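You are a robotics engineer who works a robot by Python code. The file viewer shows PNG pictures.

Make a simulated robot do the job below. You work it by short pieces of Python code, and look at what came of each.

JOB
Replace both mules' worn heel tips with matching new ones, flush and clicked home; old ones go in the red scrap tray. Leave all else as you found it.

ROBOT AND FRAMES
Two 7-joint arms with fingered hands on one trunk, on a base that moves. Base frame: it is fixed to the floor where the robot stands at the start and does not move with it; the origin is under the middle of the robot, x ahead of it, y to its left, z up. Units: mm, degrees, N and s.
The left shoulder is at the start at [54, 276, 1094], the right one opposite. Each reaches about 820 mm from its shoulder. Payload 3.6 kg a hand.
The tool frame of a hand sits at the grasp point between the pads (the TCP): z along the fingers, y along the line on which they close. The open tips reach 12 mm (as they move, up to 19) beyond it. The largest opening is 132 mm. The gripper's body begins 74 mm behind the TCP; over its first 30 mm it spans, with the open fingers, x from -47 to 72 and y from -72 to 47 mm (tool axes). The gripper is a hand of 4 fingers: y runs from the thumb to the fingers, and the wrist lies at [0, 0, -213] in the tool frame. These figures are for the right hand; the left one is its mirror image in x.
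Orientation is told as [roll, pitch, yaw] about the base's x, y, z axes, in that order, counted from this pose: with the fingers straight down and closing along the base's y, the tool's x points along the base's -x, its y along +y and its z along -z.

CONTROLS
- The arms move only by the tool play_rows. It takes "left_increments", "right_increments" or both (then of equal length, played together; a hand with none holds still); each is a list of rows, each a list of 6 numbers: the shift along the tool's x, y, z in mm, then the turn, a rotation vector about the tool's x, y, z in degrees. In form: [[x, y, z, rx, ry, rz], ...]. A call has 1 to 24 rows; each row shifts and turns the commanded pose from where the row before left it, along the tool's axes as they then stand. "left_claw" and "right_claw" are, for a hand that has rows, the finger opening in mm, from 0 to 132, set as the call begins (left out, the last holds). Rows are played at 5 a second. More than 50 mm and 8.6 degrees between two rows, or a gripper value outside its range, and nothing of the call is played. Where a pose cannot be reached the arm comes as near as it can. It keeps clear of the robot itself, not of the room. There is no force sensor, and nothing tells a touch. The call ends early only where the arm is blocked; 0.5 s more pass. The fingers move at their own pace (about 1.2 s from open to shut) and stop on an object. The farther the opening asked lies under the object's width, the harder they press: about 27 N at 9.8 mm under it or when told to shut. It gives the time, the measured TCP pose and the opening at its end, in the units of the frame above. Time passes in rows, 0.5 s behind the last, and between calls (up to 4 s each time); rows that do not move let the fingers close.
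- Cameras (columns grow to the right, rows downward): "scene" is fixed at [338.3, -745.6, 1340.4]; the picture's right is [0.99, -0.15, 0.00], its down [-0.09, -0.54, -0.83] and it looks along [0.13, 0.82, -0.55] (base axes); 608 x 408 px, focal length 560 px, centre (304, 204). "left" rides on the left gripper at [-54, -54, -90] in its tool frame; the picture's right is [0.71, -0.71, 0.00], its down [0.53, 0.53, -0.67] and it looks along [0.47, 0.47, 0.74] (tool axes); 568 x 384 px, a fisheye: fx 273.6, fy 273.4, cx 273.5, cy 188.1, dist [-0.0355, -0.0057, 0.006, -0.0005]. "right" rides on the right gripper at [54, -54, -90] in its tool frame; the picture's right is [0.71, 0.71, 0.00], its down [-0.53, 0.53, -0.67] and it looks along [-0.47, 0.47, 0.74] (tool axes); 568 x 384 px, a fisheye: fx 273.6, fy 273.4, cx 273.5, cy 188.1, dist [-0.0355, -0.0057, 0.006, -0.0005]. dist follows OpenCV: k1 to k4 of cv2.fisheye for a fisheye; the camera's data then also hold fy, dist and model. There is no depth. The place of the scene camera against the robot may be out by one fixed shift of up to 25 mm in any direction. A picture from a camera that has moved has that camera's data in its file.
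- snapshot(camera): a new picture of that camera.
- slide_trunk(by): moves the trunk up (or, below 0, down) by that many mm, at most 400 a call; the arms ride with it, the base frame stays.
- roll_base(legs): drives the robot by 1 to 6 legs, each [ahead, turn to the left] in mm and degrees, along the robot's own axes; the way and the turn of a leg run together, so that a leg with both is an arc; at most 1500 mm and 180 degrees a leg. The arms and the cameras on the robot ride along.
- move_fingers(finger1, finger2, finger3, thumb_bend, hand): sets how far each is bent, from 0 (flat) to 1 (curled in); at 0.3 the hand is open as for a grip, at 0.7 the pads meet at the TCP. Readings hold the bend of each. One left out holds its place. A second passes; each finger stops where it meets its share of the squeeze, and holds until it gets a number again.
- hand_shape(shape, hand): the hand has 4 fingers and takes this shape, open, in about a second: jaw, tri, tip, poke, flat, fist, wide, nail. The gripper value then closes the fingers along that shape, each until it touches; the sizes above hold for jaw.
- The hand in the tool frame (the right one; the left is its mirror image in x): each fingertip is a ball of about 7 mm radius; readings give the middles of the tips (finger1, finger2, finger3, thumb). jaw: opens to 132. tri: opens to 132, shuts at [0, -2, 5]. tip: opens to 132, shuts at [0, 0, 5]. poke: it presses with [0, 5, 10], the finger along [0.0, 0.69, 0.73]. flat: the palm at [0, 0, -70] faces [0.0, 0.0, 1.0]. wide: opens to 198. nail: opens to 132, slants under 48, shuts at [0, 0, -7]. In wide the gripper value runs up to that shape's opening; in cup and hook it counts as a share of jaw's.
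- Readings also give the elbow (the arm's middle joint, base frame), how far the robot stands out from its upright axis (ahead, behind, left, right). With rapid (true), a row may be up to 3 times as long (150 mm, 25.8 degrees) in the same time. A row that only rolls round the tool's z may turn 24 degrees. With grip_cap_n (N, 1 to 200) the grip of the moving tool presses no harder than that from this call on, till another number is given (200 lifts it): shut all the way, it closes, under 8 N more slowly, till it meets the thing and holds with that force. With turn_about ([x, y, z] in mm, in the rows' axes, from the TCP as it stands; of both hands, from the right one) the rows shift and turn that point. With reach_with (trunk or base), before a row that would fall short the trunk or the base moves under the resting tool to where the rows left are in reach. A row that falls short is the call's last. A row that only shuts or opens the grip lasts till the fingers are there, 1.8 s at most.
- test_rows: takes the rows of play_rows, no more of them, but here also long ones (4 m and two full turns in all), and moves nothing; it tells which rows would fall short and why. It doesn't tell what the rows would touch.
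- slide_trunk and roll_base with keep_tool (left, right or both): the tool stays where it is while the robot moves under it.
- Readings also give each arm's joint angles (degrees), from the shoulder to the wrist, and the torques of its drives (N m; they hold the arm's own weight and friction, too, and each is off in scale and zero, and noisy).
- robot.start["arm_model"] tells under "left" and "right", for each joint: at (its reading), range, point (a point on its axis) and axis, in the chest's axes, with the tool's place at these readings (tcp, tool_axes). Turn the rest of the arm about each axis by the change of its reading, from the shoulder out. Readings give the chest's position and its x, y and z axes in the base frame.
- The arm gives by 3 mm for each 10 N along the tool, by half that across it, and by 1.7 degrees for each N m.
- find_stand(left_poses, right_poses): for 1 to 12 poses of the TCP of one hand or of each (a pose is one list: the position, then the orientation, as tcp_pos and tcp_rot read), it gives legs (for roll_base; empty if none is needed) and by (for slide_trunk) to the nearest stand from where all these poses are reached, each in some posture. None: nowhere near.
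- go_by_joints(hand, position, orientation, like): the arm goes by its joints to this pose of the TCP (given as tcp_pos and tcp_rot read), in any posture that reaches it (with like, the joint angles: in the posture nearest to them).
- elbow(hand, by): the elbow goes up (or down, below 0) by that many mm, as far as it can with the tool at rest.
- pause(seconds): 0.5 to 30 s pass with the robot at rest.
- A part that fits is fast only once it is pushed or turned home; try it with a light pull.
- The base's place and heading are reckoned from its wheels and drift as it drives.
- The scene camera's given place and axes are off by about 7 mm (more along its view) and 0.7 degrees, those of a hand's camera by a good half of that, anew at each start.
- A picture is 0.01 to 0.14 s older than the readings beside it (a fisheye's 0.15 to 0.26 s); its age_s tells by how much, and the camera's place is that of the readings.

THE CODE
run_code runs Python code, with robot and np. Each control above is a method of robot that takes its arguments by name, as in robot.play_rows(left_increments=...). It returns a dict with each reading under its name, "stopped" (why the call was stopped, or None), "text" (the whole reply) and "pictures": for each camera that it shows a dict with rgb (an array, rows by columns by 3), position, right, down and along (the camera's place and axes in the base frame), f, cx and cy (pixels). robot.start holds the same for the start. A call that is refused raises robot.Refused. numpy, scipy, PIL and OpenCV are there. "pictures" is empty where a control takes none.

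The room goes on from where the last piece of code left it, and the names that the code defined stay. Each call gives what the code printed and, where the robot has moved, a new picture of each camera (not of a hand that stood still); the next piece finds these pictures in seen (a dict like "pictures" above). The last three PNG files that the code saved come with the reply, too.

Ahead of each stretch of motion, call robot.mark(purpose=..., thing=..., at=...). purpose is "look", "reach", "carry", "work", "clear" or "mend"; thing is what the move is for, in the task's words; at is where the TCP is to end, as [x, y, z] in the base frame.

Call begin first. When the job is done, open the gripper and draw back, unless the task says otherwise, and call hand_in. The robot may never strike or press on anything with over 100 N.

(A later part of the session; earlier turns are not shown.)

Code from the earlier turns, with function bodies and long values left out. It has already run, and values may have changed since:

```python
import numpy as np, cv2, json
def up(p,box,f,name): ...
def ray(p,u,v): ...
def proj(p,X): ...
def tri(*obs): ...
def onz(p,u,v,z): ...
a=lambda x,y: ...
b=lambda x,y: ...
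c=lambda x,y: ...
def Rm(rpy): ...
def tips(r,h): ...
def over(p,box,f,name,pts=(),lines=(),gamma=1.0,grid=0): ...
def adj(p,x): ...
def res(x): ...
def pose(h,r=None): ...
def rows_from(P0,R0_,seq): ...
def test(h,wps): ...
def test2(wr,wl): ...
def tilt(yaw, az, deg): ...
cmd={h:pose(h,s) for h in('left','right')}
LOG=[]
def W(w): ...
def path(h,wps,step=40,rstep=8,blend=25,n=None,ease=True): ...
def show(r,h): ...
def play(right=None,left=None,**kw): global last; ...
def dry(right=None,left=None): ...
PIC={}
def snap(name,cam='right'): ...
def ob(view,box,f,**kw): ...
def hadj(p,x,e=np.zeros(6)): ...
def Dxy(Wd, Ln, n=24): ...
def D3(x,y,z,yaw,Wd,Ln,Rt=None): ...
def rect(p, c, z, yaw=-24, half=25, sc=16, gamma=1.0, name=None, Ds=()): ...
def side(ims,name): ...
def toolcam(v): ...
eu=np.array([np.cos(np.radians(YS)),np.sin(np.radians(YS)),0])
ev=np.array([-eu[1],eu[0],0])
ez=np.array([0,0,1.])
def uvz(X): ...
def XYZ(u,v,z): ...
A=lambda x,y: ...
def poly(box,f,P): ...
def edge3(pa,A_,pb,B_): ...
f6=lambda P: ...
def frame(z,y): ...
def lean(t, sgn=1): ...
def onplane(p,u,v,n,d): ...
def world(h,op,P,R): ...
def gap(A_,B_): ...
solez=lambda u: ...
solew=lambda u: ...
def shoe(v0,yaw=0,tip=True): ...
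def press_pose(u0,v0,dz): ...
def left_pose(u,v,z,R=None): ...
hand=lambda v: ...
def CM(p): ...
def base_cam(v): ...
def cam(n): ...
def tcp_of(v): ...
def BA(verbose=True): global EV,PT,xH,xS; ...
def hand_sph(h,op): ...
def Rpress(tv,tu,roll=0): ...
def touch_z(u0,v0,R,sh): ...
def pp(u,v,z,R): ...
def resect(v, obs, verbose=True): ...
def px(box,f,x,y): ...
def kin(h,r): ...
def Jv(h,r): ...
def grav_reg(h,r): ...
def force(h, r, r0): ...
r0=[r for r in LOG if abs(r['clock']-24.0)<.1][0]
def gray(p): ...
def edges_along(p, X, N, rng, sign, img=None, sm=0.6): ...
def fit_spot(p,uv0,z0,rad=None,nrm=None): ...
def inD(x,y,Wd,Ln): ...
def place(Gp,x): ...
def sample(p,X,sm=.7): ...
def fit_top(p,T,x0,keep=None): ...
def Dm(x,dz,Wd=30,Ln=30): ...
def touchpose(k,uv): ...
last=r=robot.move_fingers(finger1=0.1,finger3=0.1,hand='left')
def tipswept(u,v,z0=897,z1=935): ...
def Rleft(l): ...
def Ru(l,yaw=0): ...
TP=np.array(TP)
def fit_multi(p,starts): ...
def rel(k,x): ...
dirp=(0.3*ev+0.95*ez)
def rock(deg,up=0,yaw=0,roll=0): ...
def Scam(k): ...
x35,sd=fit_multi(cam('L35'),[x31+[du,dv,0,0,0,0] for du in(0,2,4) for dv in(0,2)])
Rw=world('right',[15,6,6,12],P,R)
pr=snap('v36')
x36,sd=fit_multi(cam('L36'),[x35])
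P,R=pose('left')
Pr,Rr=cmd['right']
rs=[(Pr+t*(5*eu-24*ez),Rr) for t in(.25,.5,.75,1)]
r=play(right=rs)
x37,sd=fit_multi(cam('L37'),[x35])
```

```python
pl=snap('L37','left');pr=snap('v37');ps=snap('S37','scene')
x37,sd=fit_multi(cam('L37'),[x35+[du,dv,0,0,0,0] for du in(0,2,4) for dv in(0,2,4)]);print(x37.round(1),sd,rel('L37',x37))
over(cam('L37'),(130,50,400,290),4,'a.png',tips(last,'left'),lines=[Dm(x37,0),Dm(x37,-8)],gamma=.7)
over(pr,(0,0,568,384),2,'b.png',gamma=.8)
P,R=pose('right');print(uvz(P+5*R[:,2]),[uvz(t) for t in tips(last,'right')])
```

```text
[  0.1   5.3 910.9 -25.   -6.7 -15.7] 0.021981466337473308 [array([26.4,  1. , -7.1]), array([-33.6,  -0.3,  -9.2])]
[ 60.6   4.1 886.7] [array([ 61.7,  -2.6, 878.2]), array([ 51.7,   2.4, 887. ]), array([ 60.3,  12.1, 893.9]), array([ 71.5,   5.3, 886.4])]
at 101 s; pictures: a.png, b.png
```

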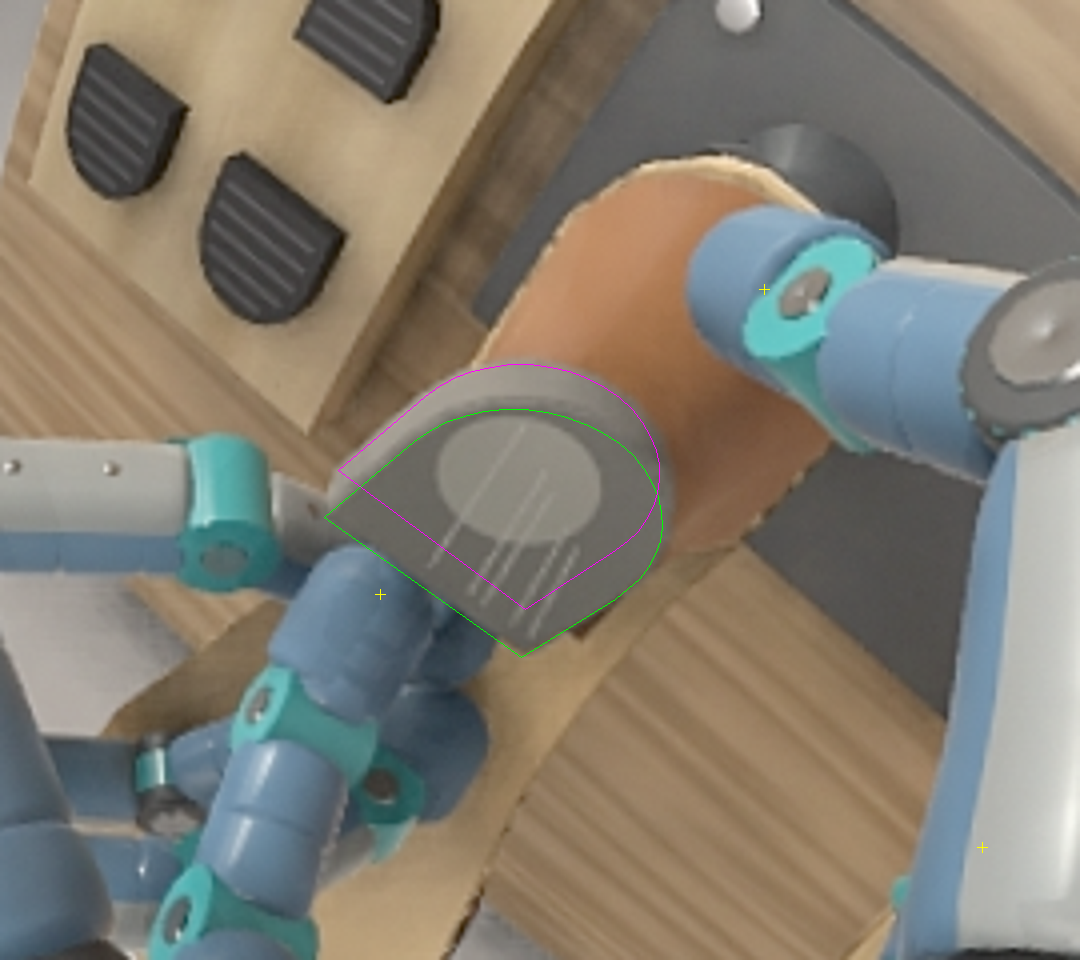

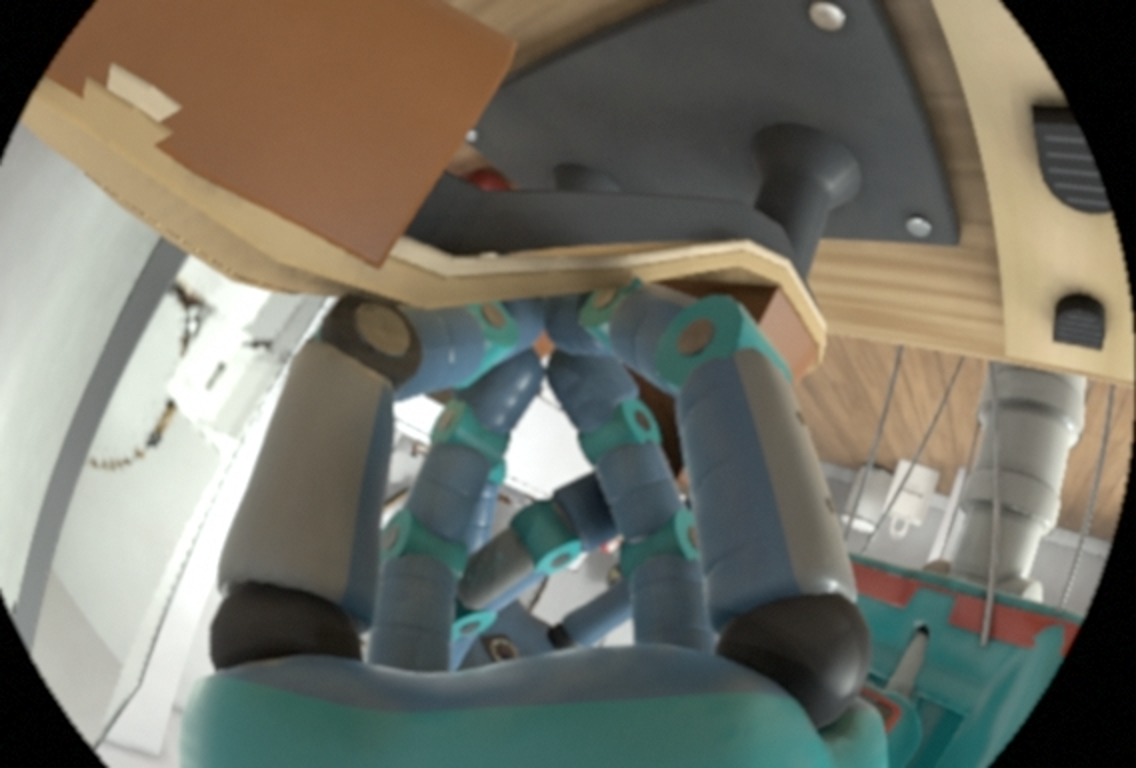

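```python
P,R=pose('right');cmd['right']=(P-[0,0,1.5],R);Pr,Rr=cmd['right']
rs=[(Pr+t*(1*eu-1.5*ev-14*ez),Rr) for t in(.35,.7,1)]
Pl,Rl=cmd['left'];ls=[(Pl+3.0*eu+1.5*ev-0.3*ez,Rl)]
r=play(right=rs,left=ls*3);print(force('right',r,r0));rl0=r
pl=snap('L38','left')
x38,sd=fit_multi(cam('L38'),[x37+[du,dv,0,0,0,0] for du in(-1,1) for dv in(-1,1)]);print(x38.round(1),sd,rel('L38',x38))
print(gap(world('left',[150,26,150,26],*pose('left')),world('right',6,*pose('right'))))
```

```text
t 102.9 stopped None
right pos [548.1, -156.2, 885.4] rot [4.5, -45.8, 70.3] open 5.8 cmd [ 549.8 -155.5  874.7]
  tips [[7.4, 0.0, 4.8], [-0.4, 9.8, 6.7], [-10.8, -0.2, 5.6], [0.5, -8.0, 4.4]] bend [0.7, 0.68, 0.68, 0.68]
  q [57.8, 52.3, -43.4, 89.5, -79.2, 62.7, 54.6] tq [0.86, 9.92, -2.35, -5.4, -5.39, 0.21, -0.05] elbow [281.8, -471.1, 992.0]
left pos [494.4, -124.6, 905.6] rot [12.1, -24.6, -130.8] open 46.9 cmd [ 495.9 -122.7  905.9]
  tips [[-95.7, 0.2, -9.4], [-0.2, 29.8, 4.7], [92.6, -0.3, -6.6], [0.1, -30.2, 4.9]] bend [0.05, 0.56, 0.08, 0.56]
  q [100.0, 13.3, -80.9, 56.1, -61.7, 66.0, -161.0] tq [12.58, 4.3, 4.49, -1.15, 0.3, -0.24, -0.06] elbow [358.8, 210.3, 1111.7]
[ 17.9   3.7 -24.7]
[ -2.2   3.6 911.3 -24.6  -8.2 -17. ] 0.025855725318660785 [array([29.2,  4.8, -7.9]), array([-30.7,   1.9,  -9. ])]
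(6.2, 19)
at 103 s; pictures: scene
```

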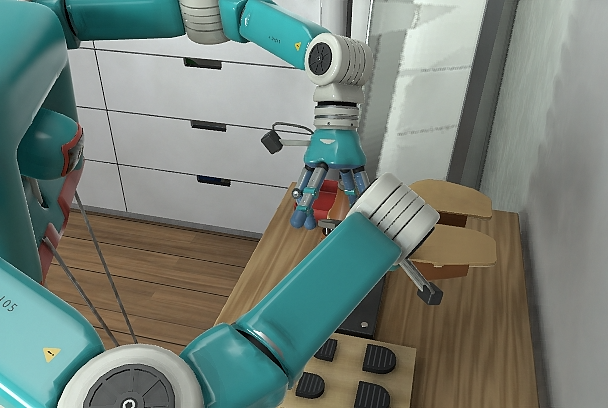

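```python
r=play(left=[cmd['left']],left_claw=0)
pl=snap('L39','left')
x39,sd=fit_multi(cam('L39'),[x38,x37]);print(x39.round(1),sd,rel('L39',x39),force('left',r,rl0))
over(cam('L39'),(190,70,360,240),5,'a.png',tips(last,'left'),lines=[Dm(x39,0),Dm(x39,-8)],gamma=.6)
```

```text
t 104.8 stopped None
left pos [493.5, -124.9, 902.7] rot [12.3, -24.6, -131.0] open 27.6 cmd [ 495.9 -122.7  905.9]
  tips [[-88.1, 0.7, -3.6], [0.8, 18.4, 4.0], [83.8, -0.4, 0.1], [-0.2, -17.5, 3.4]] bend [0.14, 0.64, 0.17, 0.62]
  q [99.8, 13.2, -81.0, 56.3, -62.0, 65.5, -161.0] tq [14.86, 6.72, 6.31, -1.36, 0.79, -0.09, 0.13] elbow [359.1, 209.5, 1107.6]
[ -1.9   3.7 910.5 -24.   -8.3 -16.9] 0.025743672988787825 [array([17.6,  5. , -9.4]), array([-18.2,   2.3,  -9.3])] [-2.6  2.5  7.2]
at 105 s; pictures: scene, left, a.png
```

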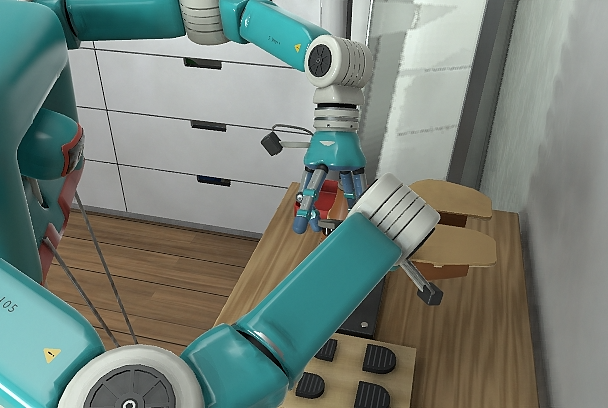

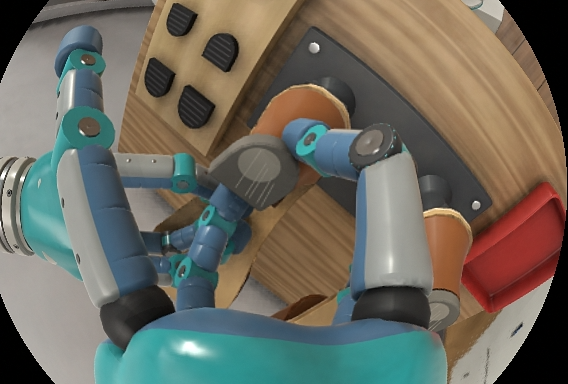

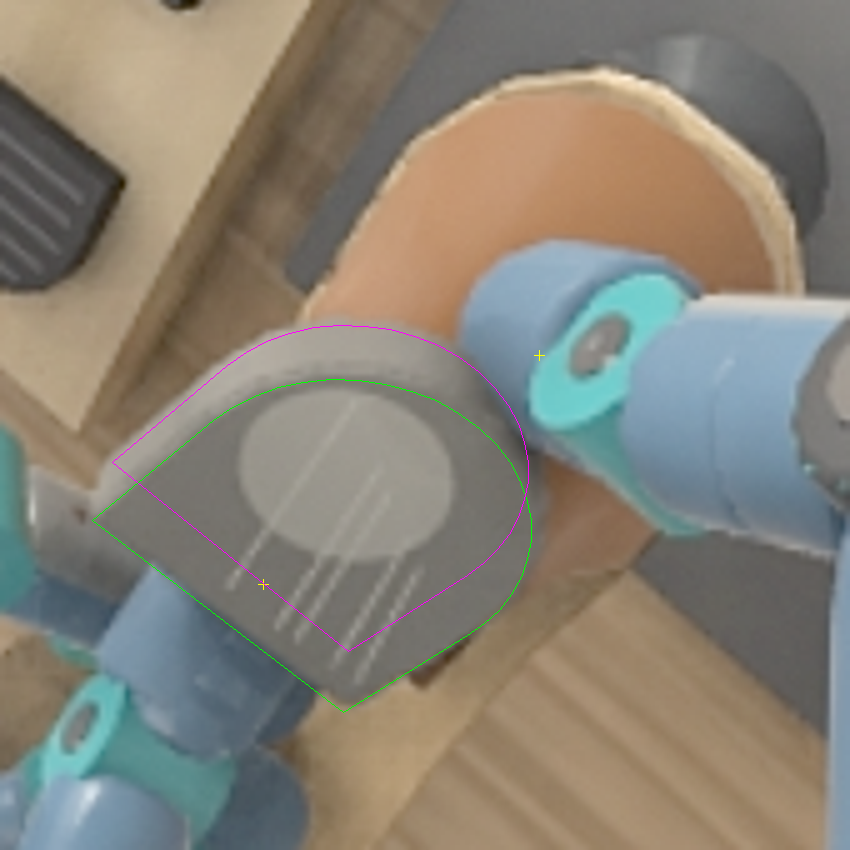

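```python
Lw=world('left',[44,24,48,24],*pose('left'));SN3=shoe(3,0,tip=False);SN3[:,:3]+=3*eu
print(gap(Lw,world('right',6,*pose('right'))),gap(Lw[30:45],SN3),gap(Lw[0:15],SN3))
last=r=robot.move_fingers(finger1=0.56,finger3=0.54,hand='left');LOG.append(r);show(r,['left']);print(force('left',r,rl0))
dirp=0.38*ev+0.92*ez-0.05*eu;Pl,Rl=cmd['left']
robot.mark(purpose='work',thing="near mule's worn heel tip",at=list(map(float,Pl+9*dirp)))
r=play(left=[(Pl+d*dirp,Rl) for d in(2.5,5,7,9)])
pl=snap('L40','left')
x40,sd=fit_multi(cam('L40'),[x39+[0,dv,dz,0,0,0] for dv,dz in((0,0),(1,2),(2,5),(3,8))]);print(x40.round(1),sd,rel('L40',x40),force('left',r,rl0),force('right',r,r0))
over(cam('L40'),(190,70,360,240),5,'a.png',tips(last,'left'),lines=[Dm(x40,0),Dm(x40,-8)],gamma=.6)
```

```text
(6.7, 19) (2.5, 14) (12.8, 14)
t 106.2 stopped None
left pos [493.8, -124.8, 902.7] rot [12.5, -24.6, -131.1] open 31.5 cmd [ 495.9 -122.7  905.9]
  tips [[-42.1, 0.2, 10.6], [0.8, 18.4, 4.0], [65.6, 0.1, 10.1], [-0.5, -19.0, 3.5]] bend [0.47, 0.64, 0.33, 0.62]
  q [99.8, 13.3, -81.0, 56.4, -62.0, 65.4, -161.0] tq [15.81, 5.96, 7.08, -2.15, 0.87, -0.21, 0.12] elbow [359.1, 209.5, 1107.6]
[-2.1  1.9  8.5]
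t 107.5 stopped None
left pos [496.6, -121.7, 907.1] rot [12.2, -24.5, -131.2] open 31.4 cmd [ 496.8 -119.4  914.2]
  tips [[-42.1, 0.2, 10.6], [0.1, 18.0, 3.4], [65.6, 0.1, 10.1], [-0.5, -19.0, 3.5]] bend [0.47, 0.63, 0.33, 0.62]
  q [100.0, 13.7, -80.8, 56.3, -61.9, 66.1, -161.2] tq [18.63, 8.7, 9.76, -2.16, 1.79, -0.5, 0.18] elbow [362.1, 213.3, 1111.5]
[ -0.    7.6 913.2 -23.4  -6.  -18.2] 0.025140745720278912 [array([17.1,  4.4, -7.3]), array([-19.8,   1.5,  -9.5])] [-4.1  2.9 17.5] [ 20.3  -0.1 -27.9]
at 107 s; pictures: scene, left, a.png
```

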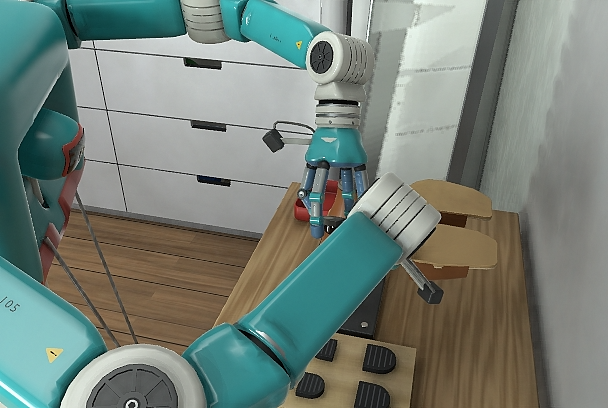

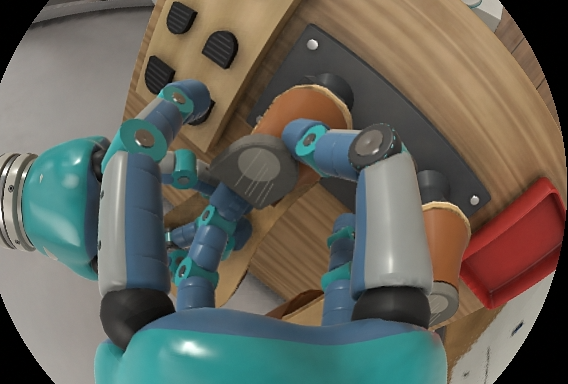

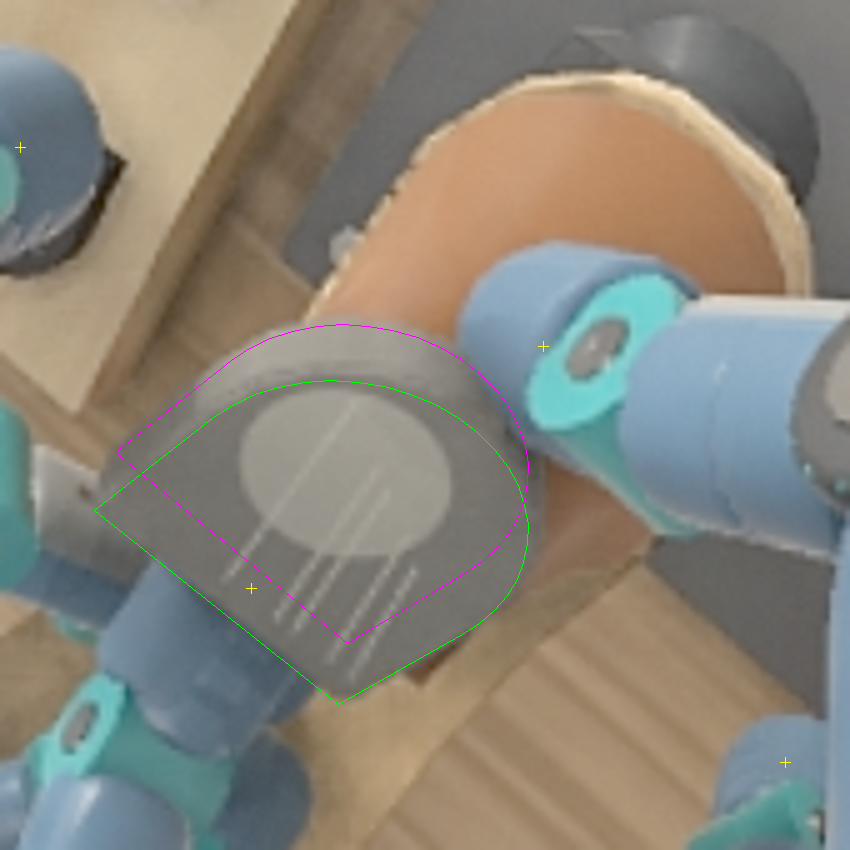

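```python
Pl,Rl=cmd['left'];d2=0.2*ev+0.98*ez
r=play(left=[(Pl+d*d2,Rl) for d in(2,4,6,8)])
pl=snap('L41','left');ps=snap('S41','scene')
x41,sd=fit_multi(cam('L41'),[x40+[0,dv,dz,0,0,0] for dv,dz in((0,0),(1,2),(2,5),(3,8))]);print(x41.round(1),sd,rel('L41',x41),force('left',r,rl0),force('right',r,r0))
side([over(cam(k),(190,70,360,240),4,None,gamma=.6) for k in('L40','L41')],'a.png')
over(ps,(295,185,375,255),10,'b.png',gamma=.7)
```

```text
t 108.7 stopped None
left pos [496.6, -120.0, 914.1] rot [11.9, -24.4, -131.0] open 31.2 cmd [ 497.5 -118.   922. ]
  tips [[-42.1, 0.2, 10.6], [-0.4, 19.9, 6.3], [65.6, 0.1, 10.1], [-0.3, -18.3, 3.6]] bend [0.47, 0.62, 0.33, 0.62]
  q [100.6, 14.0, -80.5, 56.3, -61.6, 67.1, -161.0] tq [19.94, 7.17, 11.07, -2.33, 2.45, -0.8, 0.09] elbow [361.6, 214.9, 1117.4]
[  0.3   8.8 918.4 -23.5  -5.1 -18.3] 0.02350067847710505 [array([18. ,  3.6, -8. ]), array([-20.2,   1.4,  -7.9])] [-4.3  0.1 19.6] [ 19.3  -0.  -29.4]
at 109 s; pictures: scene, left, a.png, b.png
```

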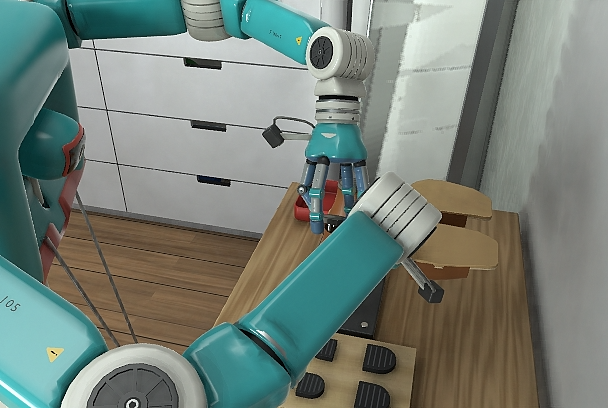

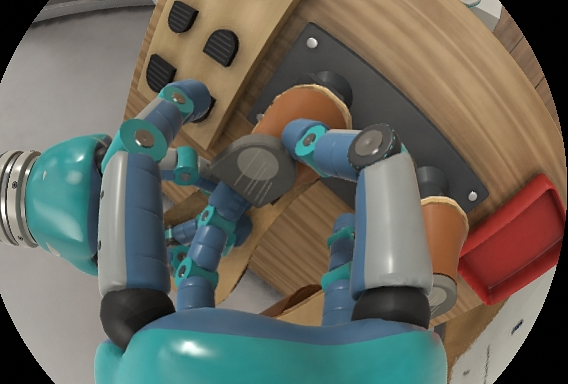

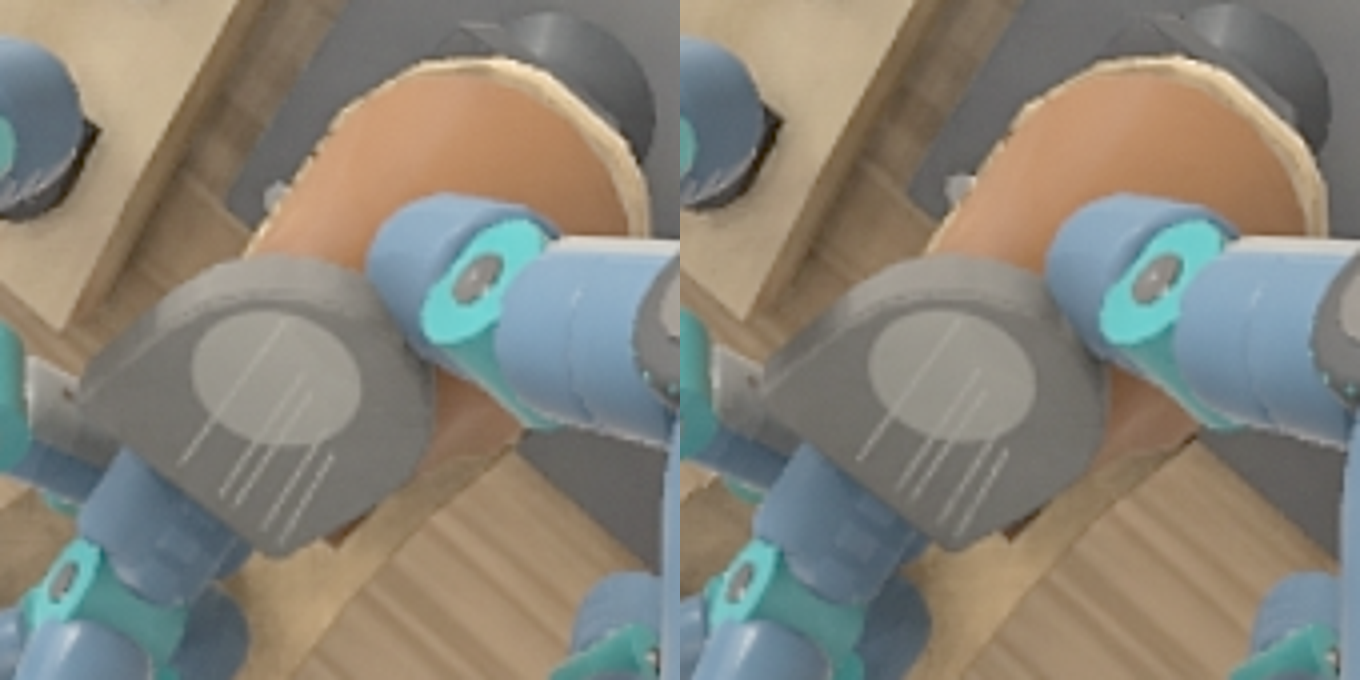

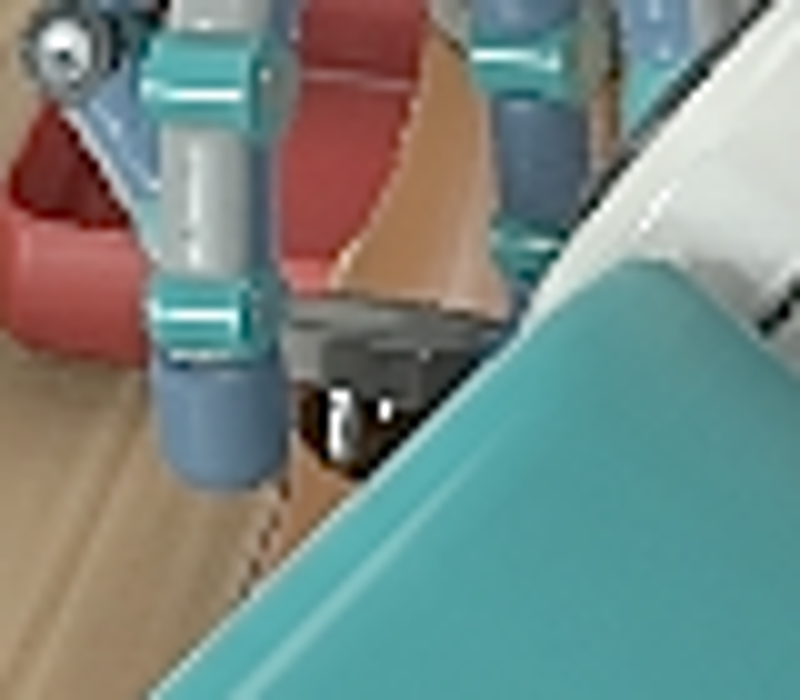

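```python
import inspect
print(cmd)
print(list(PIC.keys())[-12:])
from PIL import Image
for c in ['scene','left','right']:
    r=robot.snapshot(camera=c)
    im=Image.fromarray(r['pictures'][c]['rgb'])
    im=im.resize((im.width*2,im.height*2),Image.LANCZOS)
    im.save(f'/tmp/now_{c}.png')
print(r['text'])
```

```text
{'left': (array([ 497.48146383, -117.98086206,  922.02      ]), array([[ 0.59196024,  0.79804756, -0.11270828],
       [ 0.68821728, -0.57328791, -0.44463238],
       [-0.41945208,  0.18563691, -0.88859377]])), 'right': (array([ 549.80344049, -155.47705483,  874.7       ]), array([[-0.24863233, -0.95549721,  0.15876728],
       [-0.65798638,  0.2869037 ,  0.69623286],
       [-0.71079947,  0.06863929, -0.70003768]]))}
['S35', 'S36', 'L36', 'v36', 'L37', 'v37', 'S37', 'L38', 'L39', 'L40', 'L41', 'S41']
taken
at 109 s; pictures: now_scene.png, now_left.png, now_right.png
```

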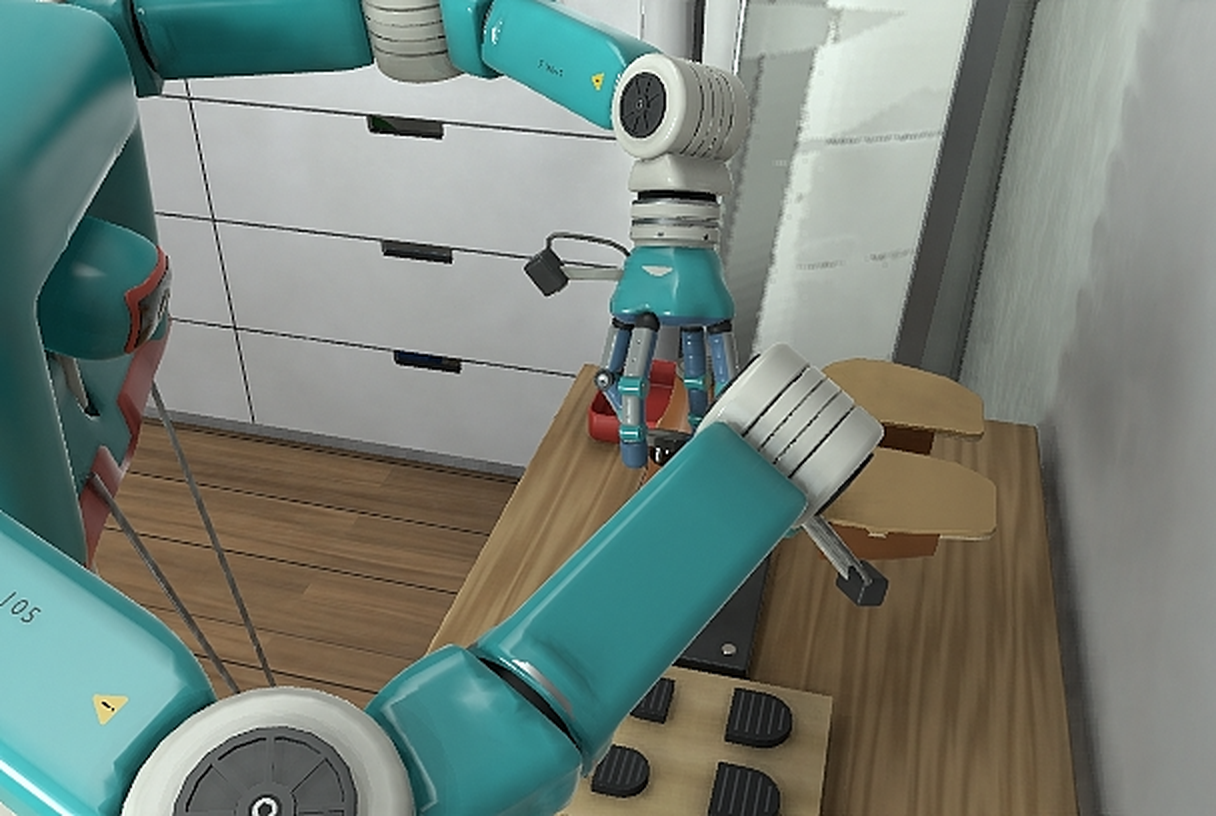

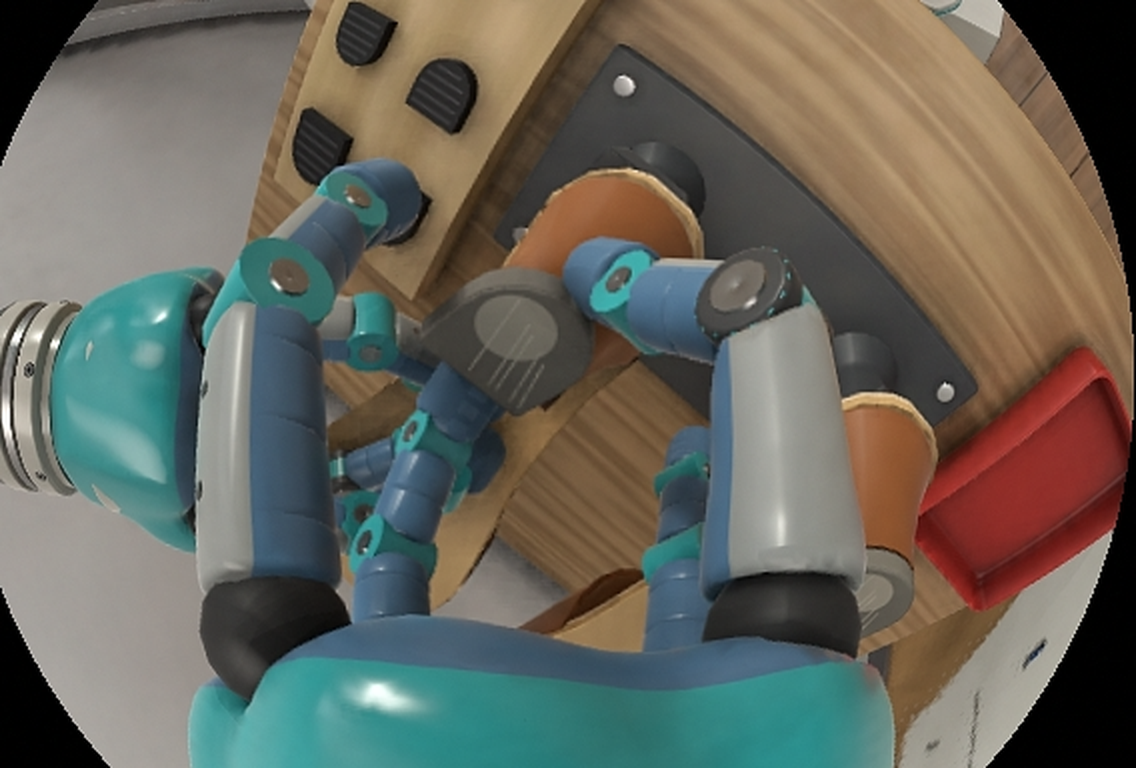

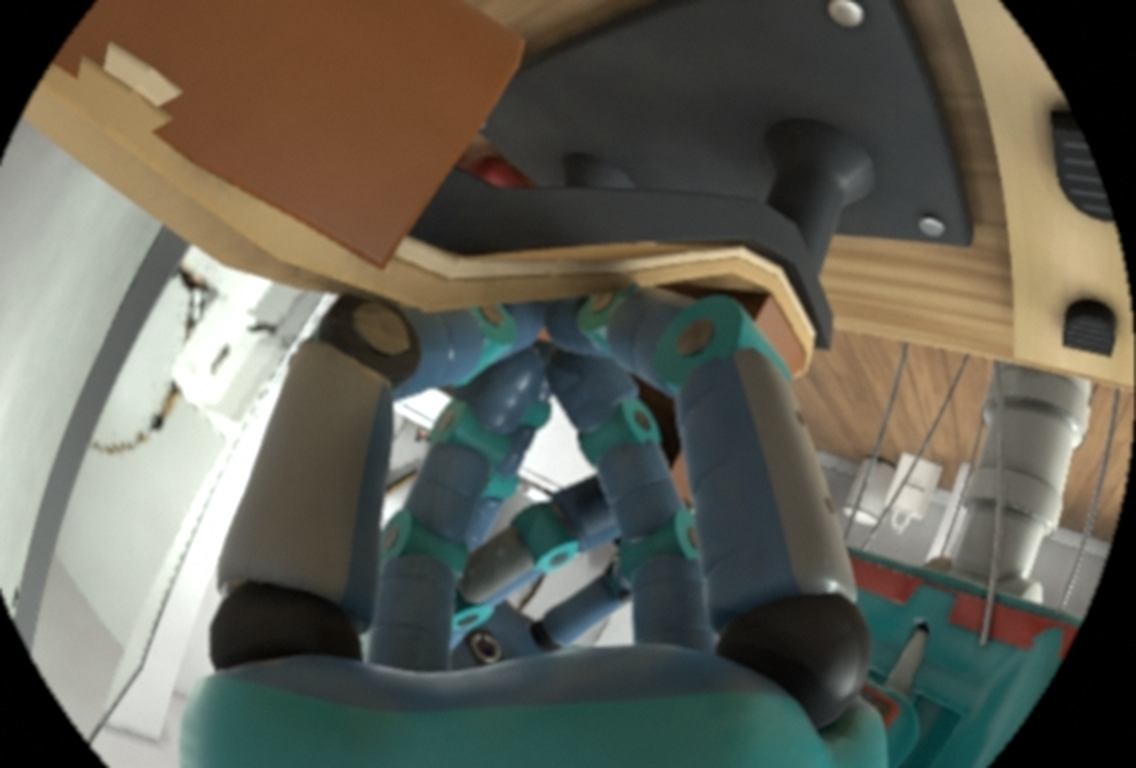

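```python
for k in PIC:
    try:
        p=cam(k) if k[0]!='S' else None
        if p is not None: print(k, np.round(uvz(np.array(p['position'])),0), end=' | ')
    except Exception as e:
        print(k,'ERR',e)
print()
print(type(PIC['L41']), PIC['L41'].keys() if isinstance(PIC['L41'],dict) else '')
print(LOG[-3:] if len(LOG) else None)
```

```text
-55. 1004.] | v25 [  72. -114.  925.] | L24 [-64. -53. 992.] | v26 [  71. -114.  922.] | L25 [-64. -53. 992.] | L26 [ -65.    3. 1028.] | v27 [ 119. -115.  943.] | L27 [ -64.    4. 1010.] | v28 [ 118. -114.  943.] | L28 [ -65.    4. 1010.] | v29 [ 118. -114.  944.] | L0 [ -76.  105. 1084.] | L29 [-111.  208.  878.] | v30 [ 119. -115.  943.] | L30 [ -67.    8. 1026.] | v31 [134. -96. 912.] | L31 [ -69.   10. 1008.] | L32 [ -69.    9. 1008.] | L33 [ -68.   12. 1010.] | L34 [-98.  11. 987.] | L35 [ -75.   13. 1001.] | L36 [ -75.   13. 1001.] | v36 [128. -94. 913.] | L37 [-75.  13. 999.] | v37 [127. -93. 912.] | L38 [-74.  13. 998.] | L39 [-74.  12. 995.] | L40 [-72.  17. 999.] | L41 [ -73.   18. 1006.] | 
<class 'dict'> dict_keys(['position', 'right', 'down', 'along', 'f', 'cx', 'cy', 'fy', 'dist', 'model', 'age_s', 'rgb', 'r'])
[{'stopped': None, 'text': 'clock: 106.2\nleft_tcp_pos: [493.8, -124.8, 902.7]\nleft_tcp_rot: [12.5, -24.6, -131.1]\nleft_opening: 31.5\nleft_shape: fingers\nleft_bend: [0.47, 0.64, 0.33, 0.62]\nleft_fingertips: [[-42.1, 0.2, 10.6], [0.8, 18.4, 4.0], [65.6, 0.1, 10.1], [-0.5, -19.0, 3.5]]\nleft_joint angles: [99.8, 13.3, -81.0, 56.4, -62.0, 65.4, -161.0]\nleft_joint torques: [15.81, 5.96, 7.08, -2.15, 0.87, -0.21, 0.12]\nleft_elbow: [359.1, 209.5, 1107.6]\nright_tcp_pos: [548.3, -154.7, 886.4]\nright_tcp_rot: [4.8, -46.0, 70.1]\nright_opening: 5.7\nright_shape: jaw\nright_bend: [0.69, 0.68, 0.68, 0.68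]\nright_fingertips: [[7.5, -0.5, 4.9], [-0.4, 9.8, 6.7], [-10.8, -0.2, 5.6], [0.3, -8.5, 4.5]]\nright_joint angles: [57.7, 52.3, -43.3, 89.6, -79.0, 62.5, 54.6]\nright_joint torques: [0.93, 10.12, -2.39, -6.35, -5.89, 0.49, -0.18]\nright_elbow: [282.8, -473.2, 992.1]\ntrunk travel left (down, up): [-348.0, 328.0]\nrobot x, y, heading: [1.0, 1.2, 0.1]\nstands out: [590.0, 256.0, 349.0, 548.0]\nchest position: [9.9, 0.3, 1070.3]\nchest axes: [[0.9981, -0.0001, -0.061], [0.0, 1.0, -0.0008], [0.061, 0.0008, 0.9981]]', 'clock': 106.2, 'left_tcp_pos': [493.8, -124.8, 902.7], 'left_tcp_rot': [12.5, -24.6, -131.1], 'left_opening': 31.5, 'left_shape': 'fingers', 'left_bend': [0.47, 0.64, 0.33, 0.62], 'left_fingertips': [[-42.1, 0.2, 10.6], [0.8, 18.4, 4.0], [65.6, 0.1, 10.1], [-0.5, -19.0, 3.5]], 'left_joint angles': [99.8, 13.3, -81.0, 56.4, -62.0, 65.4, -161.0], 'left_joint torques': [15.81, 5.96, 7.08, -2.15, 0.87, -0.21, 0.12], 'left_elbow': [359.1, 209.5, 1107.6], 'right_tcp_pos': [548.3, -154.7, 886.4], 'right_tcp_rot': [4.8, -46.0, 70.1], 'right_opening': 5.7, 'right_shape': 'jaw', 'right_bend': [0.69, 0.68, 0.68, 0.68], 'right_fingertips': [[7.5, -0.5, 4.9], [-0.4, 9.8, 6.7], [-10.8, -0.2, 5.6], [0.3, -8.5, 4.5]], 'right_joint angles': [57.7, 52.3, -43.3, 89.6, -79.0, 62.5, 54.6], 'right_joint torques': [0.93, 10.12, -2.39, -6.35, -5.89, 0.49, -0.18], 'right_elbow': [282.8, -473.2, 992.1], 'trunk travel left (down, up)': [-348.0, 328.0], 'robot x, y, heading': [1.0, 1.2, 0.1], 'stands out': [590.0, 256.0, 349.0, 548.0], 'chest position': [9.9, 0.3, 1070.3], 'chest axes': [[0.9981, -0.0001, -0.061], [0.0, 1.0, -0.0008], [0.061, 0.0008, 0.9981]], 'pictures': {}}, {'stopped': None, 'text': "clock: 107.5\nleft_tcp_pos: [496.6, -121.7, 907.1]\nleft_tcp_rot: [12.2, -24.5, -131.2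]\nleft_opening: 31.4\nleft_shape: fingers\nleft_bend: [0.47, 0.63, 0.33, 0.62]\nleft_fingertips: [[-42.1, 0.2, 10.6], [0.1, 18.0, 3.4], [65.6, 0.1, 10.1], [-0.5, -19.0, 3.5]]\nleft_joint angles: [100.0, 13.7, -80.8, 56.3, -61.9, 66.1, -161.2]\nleft_joint torques: [18.63, 8.7, 9.76, -2.16, 1.79, -0.5, 0.18]\nleft_elbow: [362.1, 213.3, 1111.5]\nright_tcp_pos: [547.7, -153.4, 887.5]\nright_tcp_rot: [5.1, -46.5, 69.9]\nright_opening: 5.4\nright_shape: jaw\nright_bend: [0.68, 0.68, 0.68, 0.68]\nright_fingertips: [[9.6, -0.4, 6.5], [-0.4, 9.8, 6.7], [-10.8, -0.2, 5.6], [-0.1, -9.9, 5.4]]\nright_joint angles: [57.8, 52.1, -43.2, 89.4, -78.7, 62.6, 54.5]\nright_joint torques: [-0.49, 11.76, -3.52, -6.64, -6.56, 0.98, -0.24]\nright_elbow: [282.8, -473.2, 992.1]\nleft joints allow a turn about the tool's z of: [10.0, -260.0]\ntrunk travel left (down, up): [-348.0, 328.0]\nrobot x, y, heading: [1.0, 1.2, 0.1]\nstands out: [592.0, 257.0, 349.0, 548.0]\nchest position: [12.1, 1.7, 1069.5]\nchest axes: [[0.9981, -0.0001, -0.0619], [0.0, 1.0, -0.0008], [0.0619, 0.0008, 0.9981]]", 'clock': 107.5, 'left_tcp_pos': [496.6, -121.7, 907.1], 'left_tcp_rot': [12.2, -24.5, -131.2], 'left_opening': 31.4, 'left_shape': 'fingers', 'left_bend': [0.47, 0.63, 0.33, 0.62], 'left_fingertips': [[-42.1, 0.2, 10.6], [0.1, 18.0, 3.4], [65.6, 0.1, 10.1], [-0.5, -19.0, 3.5]], 'left_joint angles': [100.0, 13.7, -80.8, 56.3, -61.9, 66.1, -161.2], 'left_joint torques': [18.63, 8.7, 9.76, -2.16, 1.79, -0.5, 0.18], 'left_elbow': [362.1, 213.3, 1111.5], 'right_tcp_pos': [547.7, -153.4, 887.5], 'right_tcp_rot': [5.1, -46.5, 69.9], 'right_opening': 5.4, 'right_shape': 'jaw', 'right_bend': [0.68, 0.68, 0.68, 0.68], 'right_fingertips': [[9.6, -0.4, 6.5], [-0.4, 9.8, 6.7], [-10.8, -0.2, 5.6], [-0.1, -9.9, 5.4]], 'right_joint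 angles': [57.8, 52.1, -43.2, 89.4, -78.7, 62.6, 54.5], 'right_joint torques': [-0.49, 11.76, -3.52, -6.64, -6.56, 0.98, -0.24], 'right_elbow': [282.8, -473.2, 992.1], "left joints allow a turn about the tool's z of": [10.0, -260.0], 'trunk travel left (down, up)': [-348.0, 328.0], 'robot x, y, heading': [1.0, 1.2, 0.1], 'stands out': [592.0, 257.0, 349.0, 548.0], 'chest position': [12.1, 1.7, 1069.5], 'chest axes': [[0.9981, -0.0001, -0.0619], [0.0, 1.0, -0.0008], [0.0619, 0.0008, 0.9981]], 'pictures': {}}, {'stopped': None, 'text': "clock: 108.7\nleft_tcp_pos: [496.6, -120.0, 914.1]\nleft_tcp_rot: [11.9, -24.4, -131.0]\nleft_opening: 31.2\nleft_shape: fingers\nleft_bend: [0.47, 0.62, 0.33, 0.62]\nleft_fingertips: [[-42.1, 0.2, 10.6], [-0.4, 19.9, 6.3], [65.6, 0.1, 10.1], [-0.3, -18.3, 3.6]]\nleft_joint angles: [100.6, 14.0, -80.5, 56.3, -61.6, 67.1, -161.0]\nleft_joint torques: [19.94, 7.17, 11.07, -2.33, 2.45, -0.8, 0.09]\nleft_elbow: [361.6, 214.9, 1117.4]\nright_tcp_pos: [549.5, -152.7, 888.7]\nright_tcp_rot: [4.9, -46.5, 70.1]\nright_opening: 5.8\nright_shape: jaw\nright_bend: [0.68, 0.68, 0.68, 0.68]\nright_fingertips: [[9.6, -0.4, 6.5], [-0.4, 9.8, 6.7], [-10.8, -0.2, 5.6], [-0.1, -9.9, 5.4]]\nright_joint angles: [57.9, 52.1, -43.1, 89.4, -78.7, 62.6, 54.4]\nright_joint torques: [-0.97, 11.04, -4.3, -6.74, -6.53, 1.34, -0.2]\nright_elbow: [283.3, -470.4, 993.1]\nleft joints allow a turn about the tool's z of: [10.0, -260.0]\ntrunk travel left (down, up): [-348.0, 328.0]\nrobot x, y, heading: [1.0, 1.2, 0.1]\nstands out: [592.0, 257.0, 349.0, 547.0]\nchest position: [12.3, 1.9, 1069.6]\nchest axes: [[0.9981, -0.0001, -0.062], [0.0, 1.0, -0.001], [0.062, 0.001, 0.9981]]", 'clock': 108.7, 'left_tcp_pos': [496.6, -120.0, 914.1], 'left_tcp_rot': [11.9, -24.4, -131.0],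 'left_opening': 31.2, 'left_shape': 'fingers', 'left_bend': [0.47, 0.62, 0.33, 0.62], 'left_fingertips': [[-42.1, 0.2, 10.6], [-0.4, 19.9, 6.3], [65.6, 0.1, 10.1], [-0.3, -18.3, 3.6]], 'left_joint angles': [100.6, 14.0, -80.5, 56.3, -61.6, 67.1, -161.0], 'left_joint torques': [19.94, 7.17, 11.07, -2.33, 2.45, -0.8, 0.09], 'left_elbow': [361.6, 214.9, 1117.4], 'right_tcp_pos': [549.5, -152.7, 888.7], 'right_tcp_rot': [4.9, -46.5, 70.1], 'right_opening': 5.8, 'right_shape': 'jaw', 'right_bend': [0.68, 0.68, 0.68, 0.68], 'right_fingertips': [[9.6, -0.4, 6.5], [-0.4, 9.8, 6.7], [-10.8, -0.2, 5.6], [-0.1, -9.9, 5.4]], 'right_joint angles': [57.9, 52.1, -43.1, 89.4, -78.7, 62.6, 54.4], 'right_joint torques': [-0.97, 11.04, -4.3, -6.74, -6.53, 1.34, -0.2], 'right_elbow': [283.3, -470.4, 993.1], "left joints allow a turn about the tool's z of": [10.0, -260.0], 'trunk travel left (down, up)': [-348.0, 328.0], 'robot x, y, heading': [1.0, 1.2, 0.1], 'stands out': [592.0, 257.0, 349.0, 547.0], 'chest position': [12.3, 1.9, 1069.6], 'chest axes': [[0.9981, -0.0001, -0.062], [0.0, 1.0, -0.001], [0.062, 0.001, 0.9981]], 'pictures': {}}]
at 109 s; pictures: none, as the robot has not moved
```

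```python
print([k for k in PIC if k[0]=='S'])
def crop(k,X,half=30,f=10,gamma=0.6):
    p=Scam(k) if k[0]=='S' else cam(k)
    uv=np.ravel(proj(p,np.array([X])))
    x,y=int(round(uv[0])),int(round(uv[1]))
    im=Image.fromarray(PIC[k]['rgb']).crop((x-half,y-half,x+half,y+half)).resize((2*half*f,2*half*f),Image.BICUBIC)
    a=(np.array(im)/255.)**gamma*255
    return a.astype(np.uint8)
Xh=XYZ(0,2,900)
ks=[k for k in PIC if k[0]=='S'][-10:]
print(ks)
ims=[crop(k,Xh,25,6) for k in ks]
while len(ims)%5: ims.append(np.zeros_like(ims[0]))
M=np.vstack([np.hstack(ims[i:i+5]) for i in range(0,len(ims),5)])
Image.fromarray(M).save('/tmp/a.png')
ks=['v27','v29','v30','v31','v36','v37']
ims=[crop(k,Xh,45,5) for k in ks]
M=np.vstack([np.hstack(ims[i:i+3]) for i in range(0,len(ims),3)])
Image.fromarray(M).save('/tmp/b.png')
ks=['L26','L28','L29','L30','L33','L34']
ims=[crop(k,Xh,50,5) for k in ks]
M=np.vstack([np.hstack(ims[i:i+3]) for i in range(0,len(ims),3)])
Image.fromarray(M).save('/tmp/c.png')
```

```text
['S', 'S5', 'S6', 'S8', 'S9', 'S10', 'S12', 'S20', 'S30', 'S33', 'S34', 'S35', 'S36', 'S37', 'S41']
['S10', 'S12', 'S20', 'S30', 'S33', 'S34', 'S35', 'S36', 'S37', 'S41']
at 109 s; pictures: a.png, b.png, c.png
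```

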